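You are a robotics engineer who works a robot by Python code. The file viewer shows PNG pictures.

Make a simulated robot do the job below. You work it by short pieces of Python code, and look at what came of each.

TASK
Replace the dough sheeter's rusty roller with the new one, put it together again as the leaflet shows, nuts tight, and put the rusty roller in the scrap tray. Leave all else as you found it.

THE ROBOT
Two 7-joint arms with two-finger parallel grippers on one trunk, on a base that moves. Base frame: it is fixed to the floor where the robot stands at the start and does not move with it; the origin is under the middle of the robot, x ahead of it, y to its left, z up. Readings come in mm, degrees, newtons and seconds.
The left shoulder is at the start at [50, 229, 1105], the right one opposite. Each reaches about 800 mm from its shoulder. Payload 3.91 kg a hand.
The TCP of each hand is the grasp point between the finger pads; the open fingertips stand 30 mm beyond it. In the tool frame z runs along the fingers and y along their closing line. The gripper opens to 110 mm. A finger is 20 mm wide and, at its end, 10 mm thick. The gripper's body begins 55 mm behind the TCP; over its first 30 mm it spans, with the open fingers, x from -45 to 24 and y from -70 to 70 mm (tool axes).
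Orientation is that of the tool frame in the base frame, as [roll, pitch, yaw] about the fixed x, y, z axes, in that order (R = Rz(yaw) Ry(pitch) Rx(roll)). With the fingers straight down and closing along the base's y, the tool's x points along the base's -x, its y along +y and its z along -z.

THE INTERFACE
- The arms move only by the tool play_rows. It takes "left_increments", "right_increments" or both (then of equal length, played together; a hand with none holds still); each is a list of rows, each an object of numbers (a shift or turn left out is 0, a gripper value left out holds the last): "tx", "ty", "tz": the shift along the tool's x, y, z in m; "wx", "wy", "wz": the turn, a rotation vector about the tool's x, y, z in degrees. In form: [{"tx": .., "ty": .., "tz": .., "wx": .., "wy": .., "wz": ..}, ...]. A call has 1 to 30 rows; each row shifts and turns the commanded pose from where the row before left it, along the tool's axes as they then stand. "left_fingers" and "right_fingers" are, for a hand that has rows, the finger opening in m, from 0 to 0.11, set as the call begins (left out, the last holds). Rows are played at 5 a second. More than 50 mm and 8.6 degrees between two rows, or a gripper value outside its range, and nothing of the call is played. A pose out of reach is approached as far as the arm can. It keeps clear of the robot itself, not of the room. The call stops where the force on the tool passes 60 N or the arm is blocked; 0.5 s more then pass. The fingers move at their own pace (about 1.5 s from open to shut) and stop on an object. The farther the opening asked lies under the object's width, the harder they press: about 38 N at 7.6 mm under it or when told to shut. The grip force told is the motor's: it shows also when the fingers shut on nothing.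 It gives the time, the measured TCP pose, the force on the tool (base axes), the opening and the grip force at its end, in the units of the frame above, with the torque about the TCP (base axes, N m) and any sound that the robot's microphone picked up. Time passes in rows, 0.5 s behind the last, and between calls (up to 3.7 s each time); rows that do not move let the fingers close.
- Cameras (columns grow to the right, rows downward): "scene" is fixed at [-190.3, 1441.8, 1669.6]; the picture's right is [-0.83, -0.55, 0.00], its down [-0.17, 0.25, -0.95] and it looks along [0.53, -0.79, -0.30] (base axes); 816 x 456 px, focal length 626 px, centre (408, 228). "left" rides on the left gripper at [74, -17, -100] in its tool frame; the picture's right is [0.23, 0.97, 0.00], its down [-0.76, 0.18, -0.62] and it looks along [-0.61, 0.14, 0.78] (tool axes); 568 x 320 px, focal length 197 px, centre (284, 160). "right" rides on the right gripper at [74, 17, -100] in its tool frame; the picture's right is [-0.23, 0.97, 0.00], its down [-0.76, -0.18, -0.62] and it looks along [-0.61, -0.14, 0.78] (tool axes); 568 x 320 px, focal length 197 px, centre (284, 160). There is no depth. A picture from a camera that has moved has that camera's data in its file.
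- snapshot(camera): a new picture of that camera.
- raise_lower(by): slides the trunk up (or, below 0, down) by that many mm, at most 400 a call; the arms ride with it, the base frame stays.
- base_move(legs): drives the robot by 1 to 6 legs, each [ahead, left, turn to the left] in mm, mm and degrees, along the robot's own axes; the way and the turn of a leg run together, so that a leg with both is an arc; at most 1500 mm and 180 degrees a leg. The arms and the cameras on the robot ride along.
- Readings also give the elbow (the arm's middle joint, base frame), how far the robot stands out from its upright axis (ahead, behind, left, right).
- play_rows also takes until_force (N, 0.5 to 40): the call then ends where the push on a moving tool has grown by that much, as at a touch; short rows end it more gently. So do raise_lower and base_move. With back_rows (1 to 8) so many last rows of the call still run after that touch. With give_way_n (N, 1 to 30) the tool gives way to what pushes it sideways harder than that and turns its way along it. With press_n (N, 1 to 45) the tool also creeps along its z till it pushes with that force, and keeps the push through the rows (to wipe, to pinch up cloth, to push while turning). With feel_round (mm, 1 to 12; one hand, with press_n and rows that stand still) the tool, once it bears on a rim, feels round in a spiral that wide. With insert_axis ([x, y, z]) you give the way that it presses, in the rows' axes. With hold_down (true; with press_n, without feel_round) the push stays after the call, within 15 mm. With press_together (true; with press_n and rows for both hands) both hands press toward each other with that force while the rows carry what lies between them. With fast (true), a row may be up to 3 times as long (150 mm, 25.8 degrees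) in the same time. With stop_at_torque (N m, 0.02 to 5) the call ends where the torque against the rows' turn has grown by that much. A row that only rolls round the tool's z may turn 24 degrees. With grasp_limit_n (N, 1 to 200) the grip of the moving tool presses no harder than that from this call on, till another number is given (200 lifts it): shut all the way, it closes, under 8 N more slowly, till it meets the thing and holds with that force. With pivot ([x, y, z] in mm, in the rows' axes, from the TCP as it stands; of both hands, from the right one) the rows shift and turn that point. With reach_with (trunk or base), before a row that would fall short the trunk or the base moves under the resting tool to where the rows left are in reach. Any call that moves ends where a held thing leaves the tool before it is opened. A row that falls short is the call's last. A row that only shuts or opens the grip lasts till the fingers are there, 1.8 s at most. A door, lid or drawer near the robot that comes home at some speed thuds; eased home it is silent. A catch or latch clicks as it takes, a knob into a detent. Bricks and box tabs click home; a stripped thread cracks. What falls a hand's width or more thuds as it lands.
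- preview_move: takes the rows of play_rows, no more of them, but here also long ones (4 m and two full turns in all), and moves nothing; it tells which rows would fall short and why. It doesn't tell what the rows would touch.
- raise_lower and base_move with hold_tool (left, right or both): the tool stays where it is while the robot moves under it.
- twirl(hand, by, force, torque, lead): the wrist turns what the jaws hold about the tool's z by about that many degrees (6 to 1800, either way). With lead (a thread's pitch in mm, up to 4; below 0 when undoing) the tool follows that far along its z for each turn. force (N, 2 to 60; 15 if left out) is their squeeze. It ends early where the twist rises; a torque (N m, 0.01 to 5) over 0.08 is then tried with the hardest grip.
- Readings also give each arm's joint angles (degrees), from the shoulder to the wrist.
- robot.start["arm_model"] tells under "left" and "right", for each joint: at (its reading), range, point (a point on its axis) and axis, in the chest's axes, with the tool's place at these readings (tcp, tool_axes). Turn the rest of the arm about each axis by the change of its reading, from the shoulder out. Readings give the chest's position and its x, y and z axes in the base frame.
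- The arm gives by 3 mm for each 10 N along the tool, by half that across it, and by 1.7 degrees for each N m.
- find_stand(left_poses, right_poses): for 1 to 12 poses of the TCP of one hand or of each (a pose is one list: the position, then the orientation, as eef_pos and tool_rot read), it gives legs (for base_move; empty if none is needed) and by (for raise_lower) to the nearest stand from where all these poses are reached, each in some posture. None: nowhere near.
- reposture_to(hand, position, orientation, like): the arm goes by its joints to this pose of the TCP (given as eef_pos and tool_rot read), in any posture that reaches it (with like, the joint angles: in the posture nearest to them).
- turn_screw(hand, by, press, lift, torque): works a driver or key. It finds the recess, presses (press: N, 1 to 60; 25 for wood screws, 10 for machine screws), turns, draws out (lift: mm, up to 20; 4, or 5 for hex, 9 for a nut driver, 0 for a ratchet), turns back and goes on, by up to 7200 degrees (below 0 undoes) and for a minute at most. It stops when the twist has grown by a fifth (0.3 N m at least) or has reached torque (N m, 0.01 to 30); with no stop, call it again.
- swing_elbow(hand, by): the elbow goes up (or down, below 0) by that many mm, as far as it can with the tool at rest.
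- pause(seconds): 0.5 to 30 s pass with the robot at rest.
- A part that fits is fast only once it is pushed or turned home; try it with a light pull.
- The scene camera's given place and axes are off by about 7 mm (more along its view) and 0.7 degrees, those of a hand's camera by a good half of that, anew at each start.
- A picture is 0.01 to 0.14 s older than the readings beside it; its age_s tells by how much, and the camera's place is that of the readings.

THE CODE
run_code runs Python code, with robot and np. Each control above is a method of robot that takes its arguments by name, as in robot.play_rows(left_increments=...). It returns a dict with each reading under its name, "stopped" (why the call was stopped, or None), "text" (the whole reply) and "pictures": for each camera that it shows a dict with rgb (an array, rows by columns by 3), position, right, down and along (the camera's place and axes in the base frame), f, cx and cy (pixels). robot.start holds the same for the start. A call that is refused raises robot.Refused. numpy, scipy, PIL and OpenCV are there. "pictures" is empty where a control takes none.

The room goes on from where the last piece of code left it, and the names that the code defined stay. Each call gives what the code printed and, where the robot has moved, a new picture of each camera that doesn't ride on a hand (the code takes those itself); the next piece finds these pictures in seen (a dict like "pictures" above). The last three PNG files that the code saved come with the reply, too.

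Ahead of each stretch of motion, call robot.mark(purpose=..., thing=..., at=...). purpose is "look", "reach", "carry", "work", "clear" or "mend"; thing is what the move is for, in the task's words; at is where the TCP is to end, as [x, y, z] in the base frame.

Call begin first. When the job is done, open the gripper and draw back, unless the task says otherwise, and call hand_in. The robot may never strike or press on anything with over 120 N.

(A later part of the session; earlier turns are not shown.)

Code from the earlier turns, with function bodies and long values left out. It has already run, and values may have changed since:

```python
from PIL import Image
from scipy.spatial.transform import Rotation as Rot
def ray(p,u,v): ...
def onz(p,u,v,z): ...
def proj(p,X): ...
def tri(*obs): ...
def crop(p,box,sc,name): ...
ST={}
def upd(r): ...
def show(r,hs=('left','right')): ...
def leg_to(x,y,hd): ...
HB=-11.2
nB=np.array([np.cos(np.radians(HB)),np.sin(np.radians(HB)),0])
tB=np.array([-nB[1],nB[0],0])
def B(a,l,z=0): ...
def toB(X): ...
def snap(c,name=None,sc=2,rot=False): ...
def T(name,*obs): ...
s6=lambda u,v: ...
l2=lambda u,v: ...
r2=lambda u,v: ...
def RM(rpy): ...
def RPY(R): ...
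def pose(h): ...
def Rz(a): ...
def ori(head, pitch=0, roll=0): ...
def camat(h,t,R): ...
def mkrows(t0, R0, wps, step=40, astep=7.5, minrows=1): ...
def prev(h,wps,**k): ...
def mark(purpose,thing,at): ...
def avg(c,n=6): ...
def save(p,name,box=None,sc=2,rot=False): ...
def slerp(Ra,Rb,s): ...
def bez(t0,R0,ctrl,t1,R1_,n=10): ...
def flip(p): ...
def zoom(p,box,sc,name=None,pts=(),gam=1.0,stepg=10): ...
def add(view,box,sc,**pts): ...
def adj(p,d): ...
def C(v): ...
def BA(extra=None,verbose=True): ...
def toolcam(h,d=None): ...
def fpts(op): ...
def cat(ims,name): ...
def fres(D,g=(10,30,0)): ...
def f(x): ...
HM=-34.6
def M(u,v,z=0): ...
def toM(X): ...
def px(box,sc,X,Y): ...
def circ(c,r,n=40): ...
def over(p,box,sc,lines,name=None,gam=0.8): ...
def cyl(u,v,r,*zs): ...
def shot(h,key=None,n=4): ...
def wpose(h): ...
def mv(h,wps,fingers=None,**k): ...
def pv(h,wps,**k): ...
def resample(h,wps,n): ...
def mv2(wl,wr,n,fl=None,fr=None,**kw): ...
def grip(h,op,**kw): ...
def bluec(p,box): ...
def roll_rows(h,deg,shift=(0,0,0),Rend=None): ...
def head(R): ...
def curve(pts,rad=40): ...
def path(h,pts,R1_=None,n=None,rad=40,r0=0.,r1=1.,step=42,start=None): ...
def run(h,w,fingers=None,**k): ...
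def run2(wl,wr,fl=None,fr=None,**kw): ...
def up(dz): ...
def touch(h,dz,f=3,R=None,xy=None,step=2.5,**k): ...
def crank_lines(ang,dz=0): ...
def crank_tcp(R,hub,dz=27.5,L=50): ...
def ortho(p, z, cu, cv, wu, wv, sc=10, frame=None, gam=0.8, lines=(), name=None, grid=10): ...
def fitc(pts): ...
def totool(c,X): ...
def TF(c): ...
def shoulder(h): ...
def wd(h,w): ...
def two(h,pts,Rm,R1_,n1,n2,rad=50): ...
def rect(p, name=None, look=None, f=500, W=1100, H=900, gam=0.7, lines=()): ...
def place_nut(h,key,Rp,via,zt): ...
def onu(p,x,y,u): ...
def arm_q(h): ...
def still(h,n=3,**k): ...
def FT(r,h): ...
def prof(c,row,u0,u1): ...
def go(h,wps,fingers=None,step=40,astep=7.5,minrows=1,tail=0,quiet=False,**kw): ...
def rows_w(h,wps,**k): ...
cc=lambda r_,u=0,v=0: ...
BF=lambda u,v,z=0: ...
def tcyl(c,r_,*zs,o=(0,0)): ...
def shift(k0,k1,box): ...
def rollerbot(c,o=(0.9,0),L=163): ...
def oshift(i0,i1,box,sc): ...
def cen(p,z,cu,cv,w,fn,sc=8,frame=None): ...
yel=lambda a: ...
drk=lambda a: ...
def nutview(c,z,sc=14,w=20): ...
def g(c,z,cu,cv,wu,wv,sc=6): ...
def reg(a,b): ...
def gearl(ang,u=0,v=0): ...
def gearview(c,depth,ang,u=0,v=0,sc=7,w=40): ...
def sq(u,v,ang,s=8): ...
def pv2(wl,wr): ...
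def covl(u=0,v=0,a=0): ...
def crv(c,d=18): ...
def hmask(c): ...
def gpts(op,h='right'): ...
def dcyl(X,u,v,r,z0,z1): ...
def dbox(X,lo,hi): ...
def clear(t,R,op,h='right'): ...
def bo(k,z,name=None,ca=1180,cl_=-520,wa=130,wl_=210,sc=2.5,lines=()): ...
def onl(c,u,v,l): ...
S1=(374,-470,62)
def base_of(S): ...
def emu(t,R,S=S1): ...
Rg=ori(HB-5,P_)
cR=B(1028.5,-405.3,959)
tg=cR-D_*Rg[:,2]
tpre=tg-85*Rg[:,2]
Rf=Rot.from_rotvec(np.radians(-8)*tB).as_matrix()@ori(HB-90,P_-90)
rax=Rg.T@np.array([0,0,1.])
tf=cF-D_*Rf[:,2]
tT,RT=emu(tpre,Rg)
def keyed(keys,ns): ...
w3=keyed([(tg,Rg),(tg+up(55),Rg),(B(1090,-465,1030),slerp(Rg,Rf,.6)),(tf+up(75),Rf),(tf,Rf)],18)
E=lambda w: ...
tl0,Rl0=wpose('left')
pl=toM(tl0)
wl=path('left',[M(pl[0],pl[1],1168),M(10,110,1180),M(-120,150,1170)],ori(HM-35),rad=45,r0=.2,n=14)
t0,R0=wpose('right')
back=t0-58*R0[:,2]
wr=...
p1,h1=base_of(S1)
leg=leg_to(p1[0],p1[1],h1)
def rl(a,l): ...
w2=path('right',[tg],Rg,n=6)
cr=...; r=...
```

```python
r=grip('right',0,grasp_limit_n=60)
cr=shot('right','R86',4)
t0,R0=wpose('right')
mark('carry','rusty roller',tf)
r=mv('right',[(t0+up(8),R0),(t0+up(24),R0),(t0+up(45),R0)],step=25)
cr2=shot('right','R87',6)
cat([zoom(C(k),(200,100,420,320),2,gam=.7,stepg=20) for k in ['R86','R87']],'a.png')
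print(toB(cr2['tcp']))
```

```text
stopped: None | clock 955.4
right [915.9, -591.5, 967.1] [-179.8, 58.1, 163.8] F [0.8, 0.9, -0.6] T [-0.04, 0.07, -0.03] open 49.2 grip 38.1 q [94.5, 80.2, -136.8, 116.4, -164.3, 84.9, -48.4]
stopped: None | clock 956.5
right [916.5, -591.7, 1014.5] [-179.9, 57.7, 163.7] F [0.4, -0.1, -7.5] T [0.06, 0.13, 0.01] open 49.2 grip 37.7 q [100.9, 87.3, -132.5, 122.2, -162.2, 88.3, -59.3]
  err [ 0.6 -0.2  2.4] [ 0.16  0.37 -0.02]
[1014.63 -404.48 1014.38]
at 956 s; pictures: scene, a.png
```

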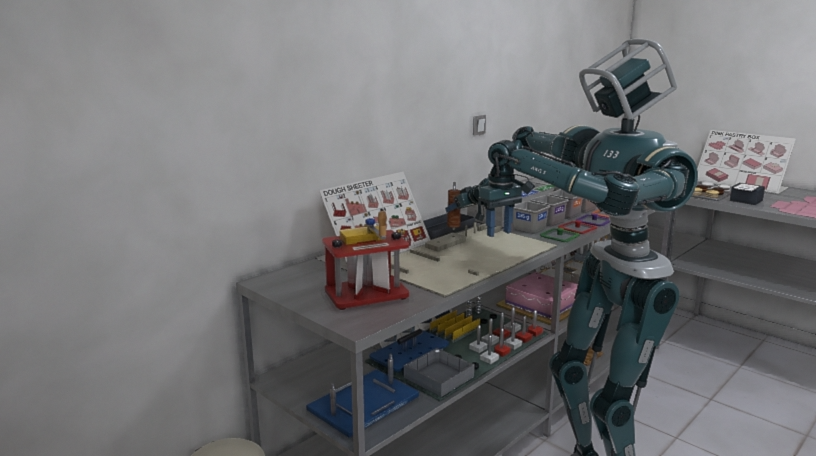

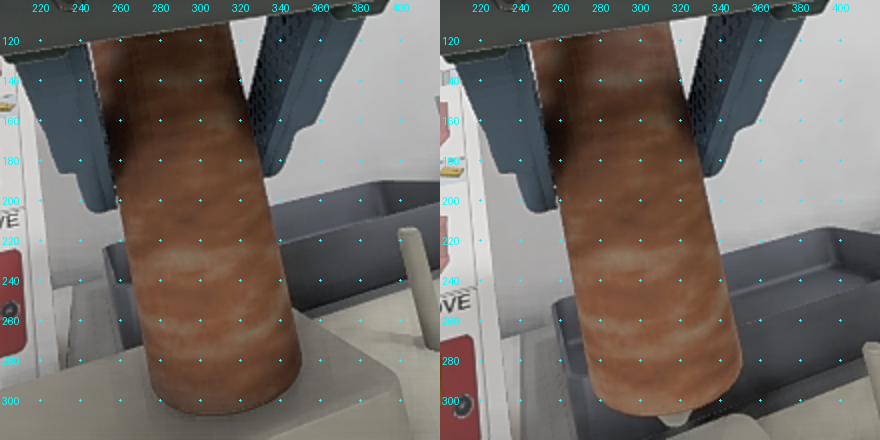

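```python
t0,R0=wpose('right')
w3=keyed([(t0,R0),(B(1075,-455,1035),slerp(R0,Rf,.5)),(tf+up(110)-nB*15,slerp(R0,Rf,.93)),(tf+up(55),Rf)],18)
for t,R in w3:
    c_=t+17.5*R[:,2]; ax=R@rax
    print(np.round(toB(c_)),np.round(toB(c_-91*ax)),np.round(toB(c_+102*ax)))
r=pv('right',w3+[(tf-up(5),Rf)],step=49.5,astep=8.5)
if 'every row is in reach' in r['text']:
    r=run('right',w3)
    cr=shot('right','R88',8)
    c_=cr['tcp']+17.5*cr['R'][:,2]; ax=cr['R']@rax; print(toB(c_),toB(ax),r['right_elbow'])
    TR=[[B(1108.5,-376,898),B(1235,-376,898),B(1235,-646,898),B(1108.5,-646,898),B(1108.5,-376,898)]]
    over(cr,(0,0,568,320),2,TR+[[c_-91*ax,c_+60*ax],[B(1166,-414,865),B(1166,-607,865)]],'a.png')
    cat([zoom(C(k),(200,100,420,320),2,gam=.7,stepg=20) for k in ['R87','R88']],'b.png')
```

```text
[1034. -410. 1006.] [1030. -405.  915.] [1039. -417. 1108.]
[1043. -419. 1008.] [1032. -403.  919.] [1056. -437. 1108.]
[1052. -427. 1010.] [1035. -400.  925.] [1071. -456. 1106.]
[1060. -435. 1013.] [1039. -398.  932.] [1084. -476. 1103.]
[1069. -442. 1014.] [1045. -395.  941.] [1096. -495. 1097.]
[1078. -450. 1015.] [1052. -393.  949.] [1107. -514. 1089.]
[1087. -457. 1015.] [1062. -392.  957.] [1116. -530. 1080.]
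[1097. -465. 1014.] [1072. -394.  962.] [1125. -544. 1071.]
[1106. -472. 1011.] [1083. -396.  968.] [1132. -558. 1060.]
[1116. -479. 1008.] [1095. -398.  973.] [1139. -570. 1048.]
[1125. -486. 1005.] [1108. -401.  978.] [1144. -581. 1036.]
[1134. -493. 1002.] [1121. -405.  982.] [1149. -591. 1024.]
[1143. -499.  996.] [1135. -409.  984.] [1153. -599. 1009.]
[1151. -503.  987.] [1146. -413.  980.] [1157. -605.  995.]
[1157. -505.  976.] [1153. -414.  971.] [1162. -607.  982.]
[1161. -505.  963.] [1158. -414.  960.] [1164. -607.  967.]
[1164. -505.  951.] [1163. -414.  949.] [1165. -607.  952.]
[1166. -505.  944.] [1166. -414.  944.] [1166. -607.  944.]
25 rows: every row is in reach
stopped: None | clock 961.7
right [1042.2, -728.3, 957.5] [170.1, -31.1, 84.3] F [0.2, -0.3, -8.3] T [-0.06, 0.02, -0.02] open 49.2 grip 37.8 q [111.9, 91.4, -147.2, 51.8, -30.2, 51.1, -96.3]
  err [ 0.45 -0.15 -0.9 ] [-0.59 -0.36  0.27]
[1165.66 -505.25  942.75] [ 0.   -1.    0.01] [730.3, -833.3, 1250.0]
at 962 s; pictures: scene, a.png, b.png
```

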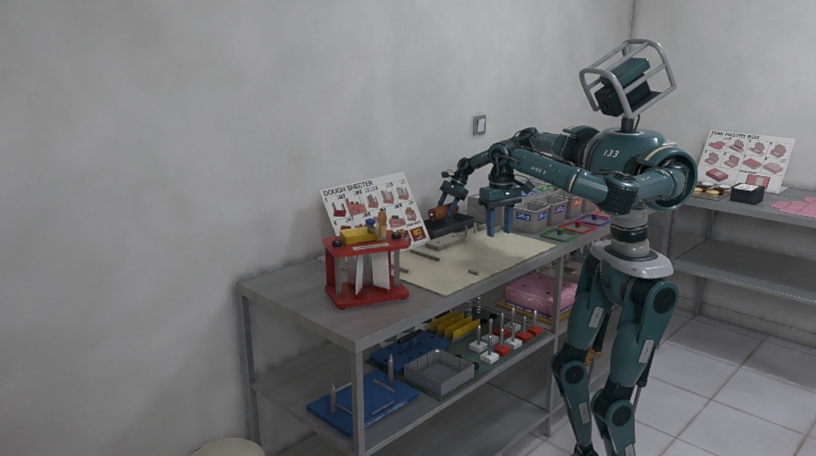

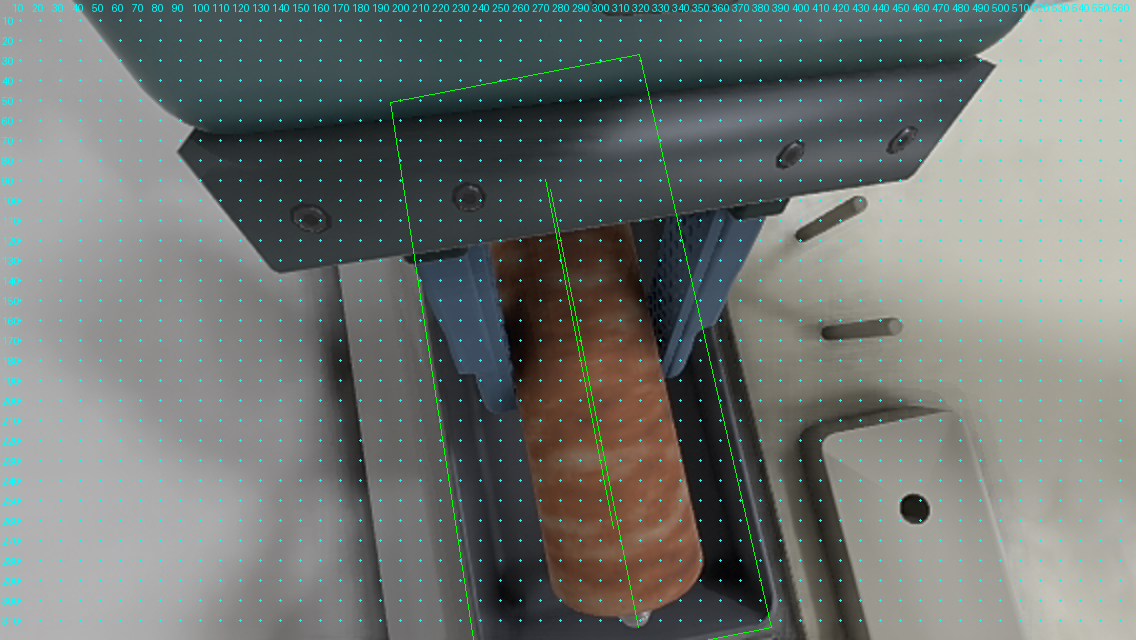

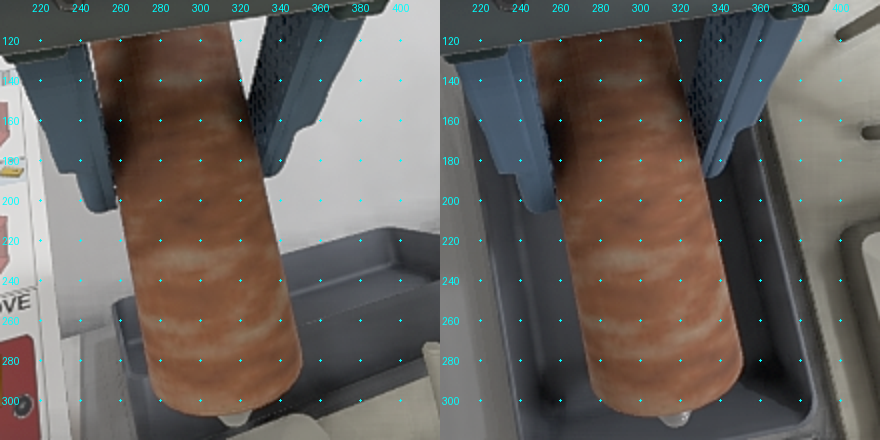

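```python
r=mv('right',[(tf+nB*1+up(-7),Rf)],step=4.8,until_force=6)
cr=shot('right','R89',8)
c_=cr['tcp']+17.5*cr['R'][:,2]; ax=cr['R']@rax; print(toB(c_),toB(ax))
over(cr,(0,0,568,320),2,TR,'a.png')
```

```text
stopped: stopped in row 13 (right hand): the force on the tool changed by as much as was asked; the commanded pose now lies on the row's line, as far along as the tool got | clock 965.0
right [1043.5, -728.3, 903.0] [170.6, -31.8, 83.4] F [-0.4, -0.2, -7.6] T [-0.01, 0.04, 0.04] open 49.2 grip 37.8 q [73.1, 80.5, -132.7, 41.4, 3.0, 49.8, -113.3]
  err [-0.18 -0.11  6.74] [ 0.15 -0.01 -0.37]
[1167.6  -502.85  886.32] [-0.   -1.   -0.01]
at 965 s; pictures: scene, a.png
```

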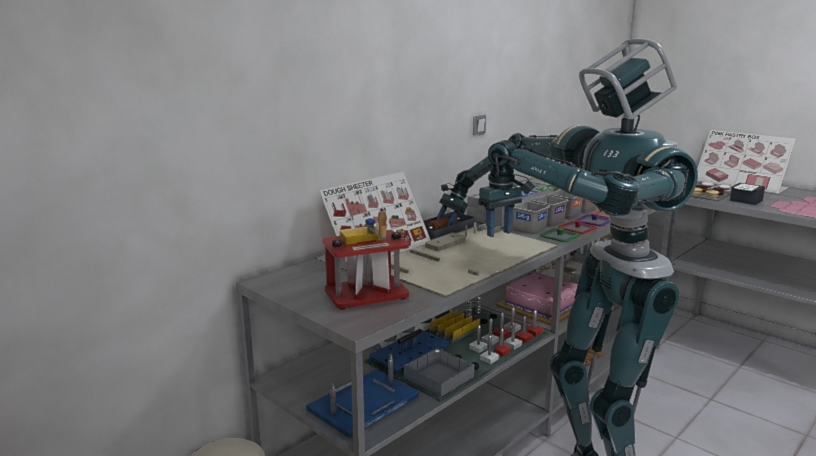

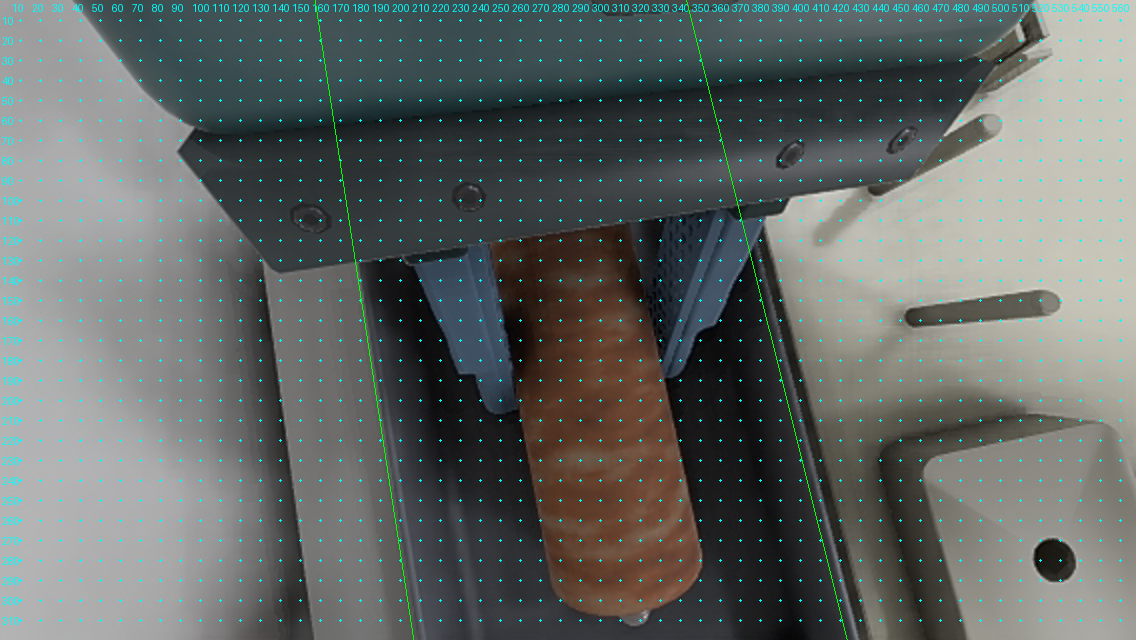

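```python
t0,R0=wpose('right')
tE=B(1040,-560,1090)
mark('clear','rusty roller',tE)
r=grip('right',59)
cr=shot('right','R90',4)
t0,R0=wpose('right')
RE=Rot.from_rotvec(np.radians(-8)*tB).as_matrix()@ori(HB-90,-25)
w4=path('right',[t0+up(75)-nB*8-tB*10,tE],RE,rad=40,r0=.3,n=9)
print([np.round(toB(t)) for t,R in w4])
r=pv('right',w4,step=49.5,astep=8.5)
if 'every row is in reach' in r['text']:
    r=run('right',w4); print([l for l in r['text'].split('\n') if 'heard' in l])
    cr=shot('right','R91',8)
    Image.fromarray((255*(cr['rgb']/255.)**.7).astype(np.uint8)).resize((1136,640),Image.BICUBIC).save('a.png')
    sc=avg('scene',8)
    zoom(sc,(310,160,520,320),6,'b.png',gam=.8,stepg=1000)
```

```text
stopped: None | clock 965.8
right [1043.4, -728.1, 903.4] [170.7, -32.1, 83.5] F [1.1, -0.3, 0.4] T [-0.01, 0.02, 0.01] open 59.1 grip 0.0 q [72.5, 80.2, -132.5, 40.8, 3.5, 50.1, -113.5]
[array([1164., -514.,  917.]), array([1160., -518.,  947.]), array([1151., -523.,  974.]), array([1134., -530.,  998.]), array([1114., -536., 1019.]), array([1093., -543., 1039.]), array([1072., -550., 1059.]), array([1051., -556., 1079.]), array([1040., -560., 1090.])]
9 rows: every row is in reach
stopped: None | clock 968.1
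right [910.2, -750.2, 1093.4] [170.9, -24.6, 82.6] F [0.0, -0.4, 0.3] T [-0.02, 0.01, 0.01] open 59.1 grip 0.0 q [74.5, 124.6, -85.4, 98.6, -64.8, 60.3, -62.0]
  err [-0.85  0.44  1.36] [-0.17 -0.24 -0.03]
[]
at 968 s; pictures: scene, a.png, b.png
```

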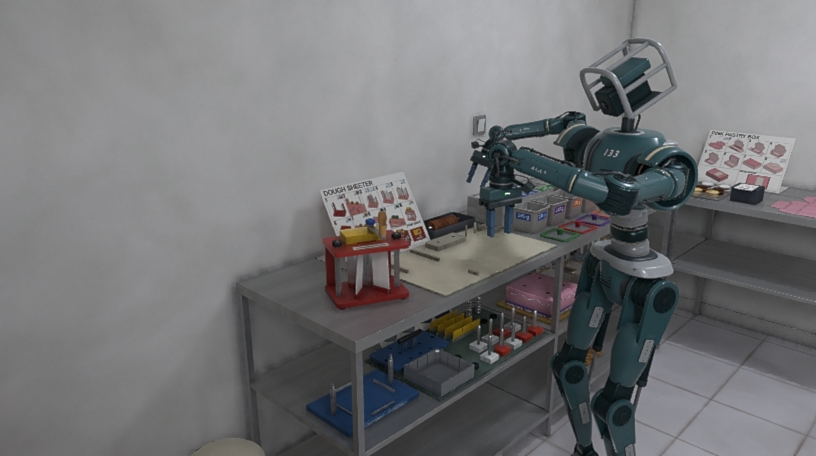

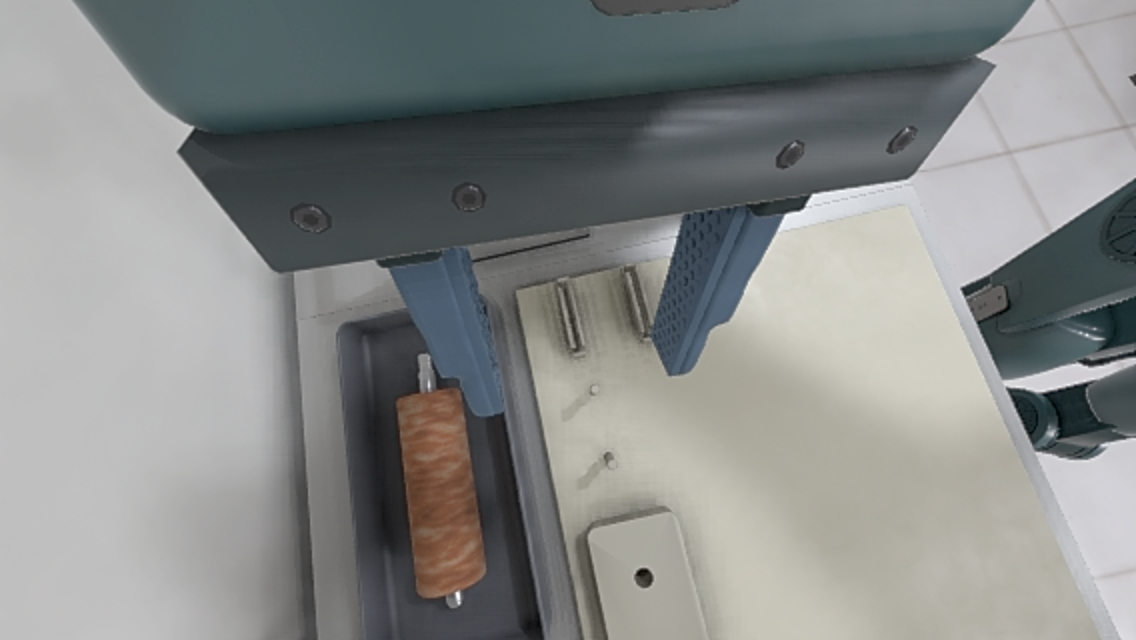

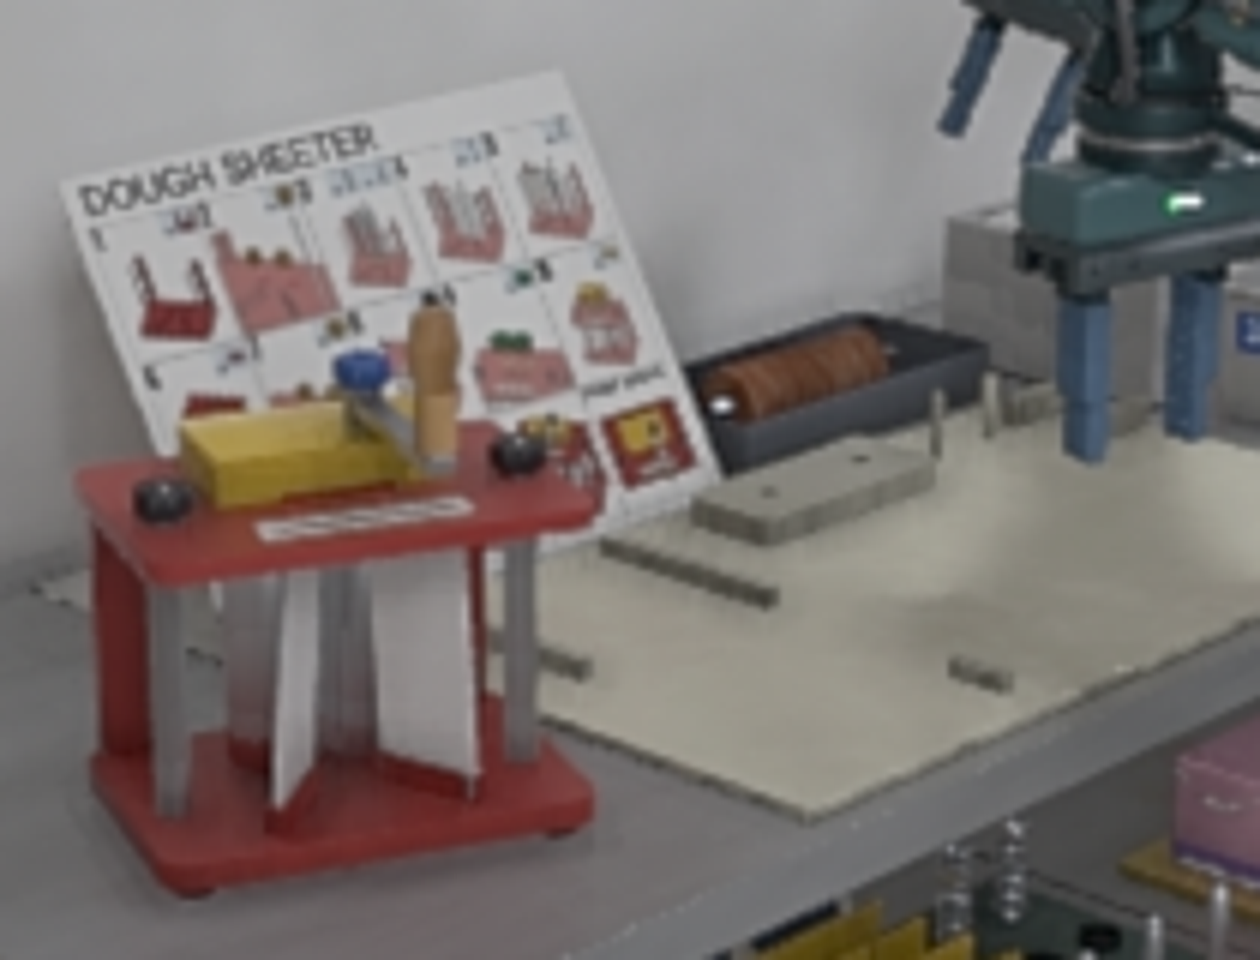

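```python
s0=robot.start['pictures']['scene']
a=zoom(s0,(300,160,620,330),4,gam=.8,stepg=1000); b=zoom(sc,(300,160,620,330),4,gam=.8,stepg=1000)
o=Image.new('RGB',(a.width,a.height*2)); o.paste(a,(0,0)); o.paste(b,(0,a.height)); o.save('a.png')
c2=shot('right','R92',8)
print(np.abs(c2['rgb'].astype(float)-cr['rgb'].astype(float))[170:310,190:250].mean())
ortho(c2,888,1170,-510,90,160,sc=3,frame=B,gam=.6,grid=20,name='b.png')
print(ST['left_opening'],ST['right_opening'])
```

```text
0.9251190476190476
47.2 59.1
at 968 s; pictures: a.png, b.png
```

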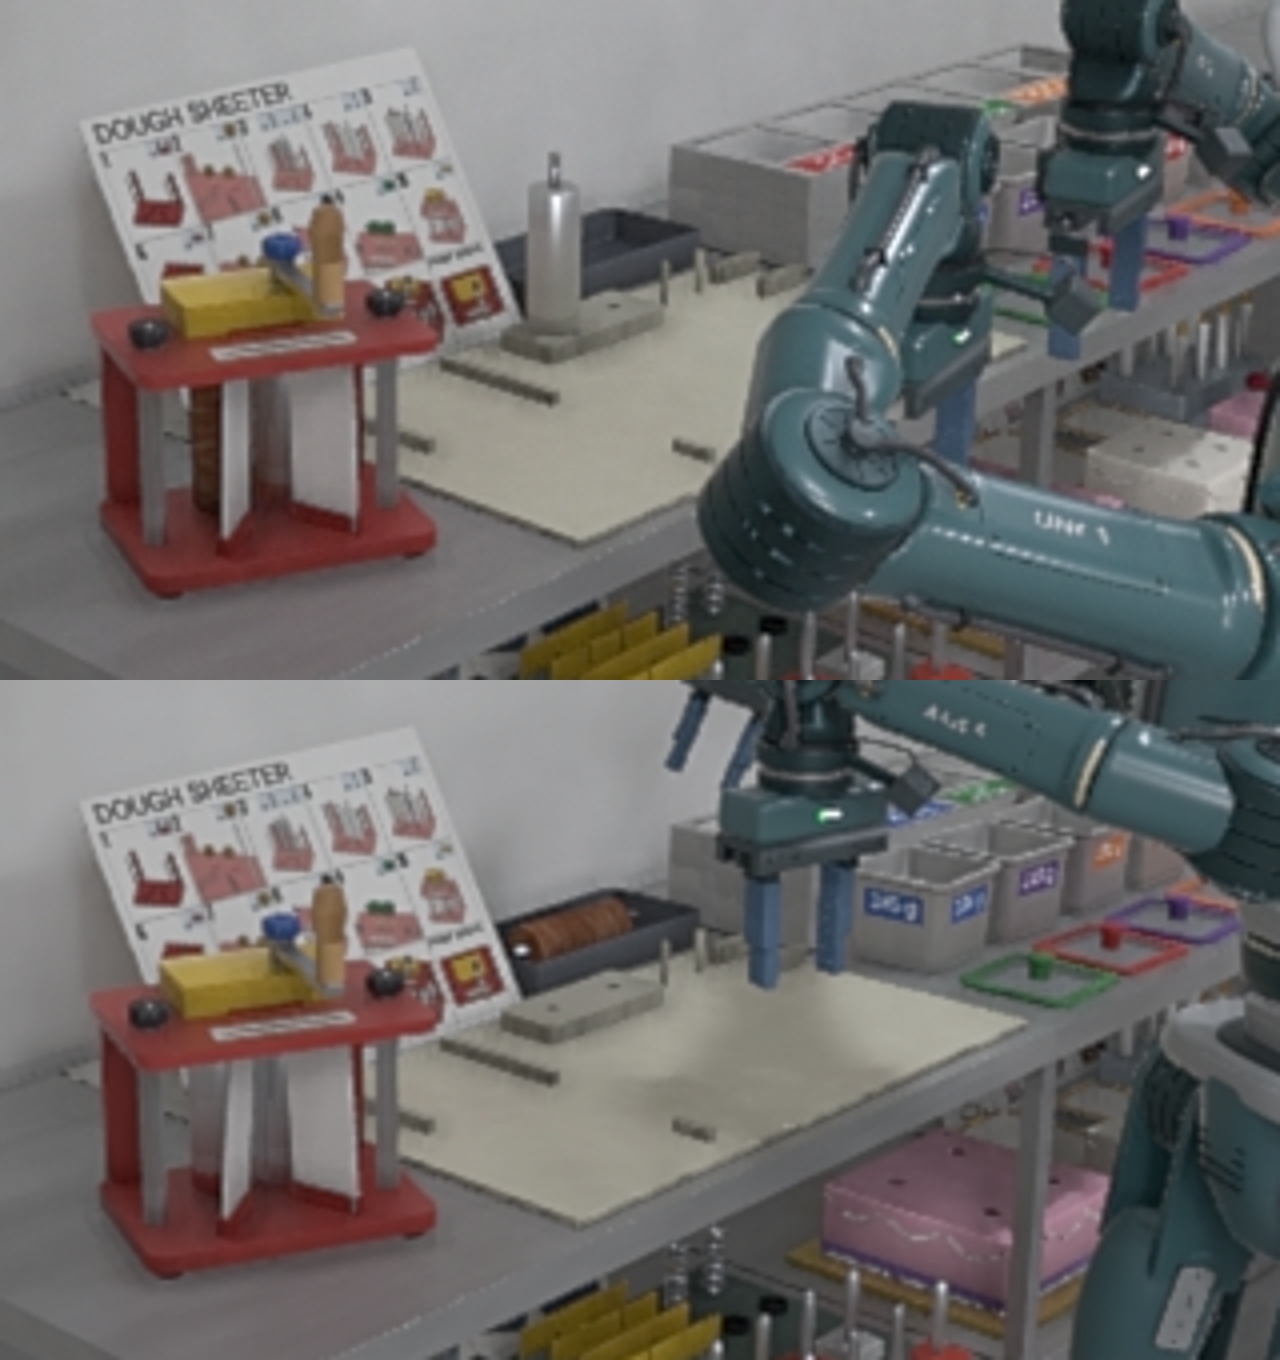

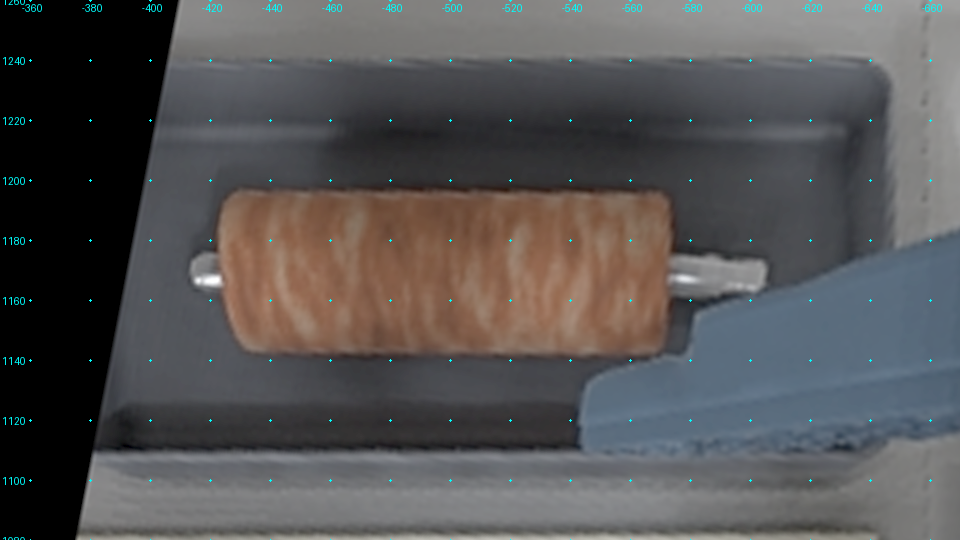

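Request:
hand_in()

```text
Handed in.
```

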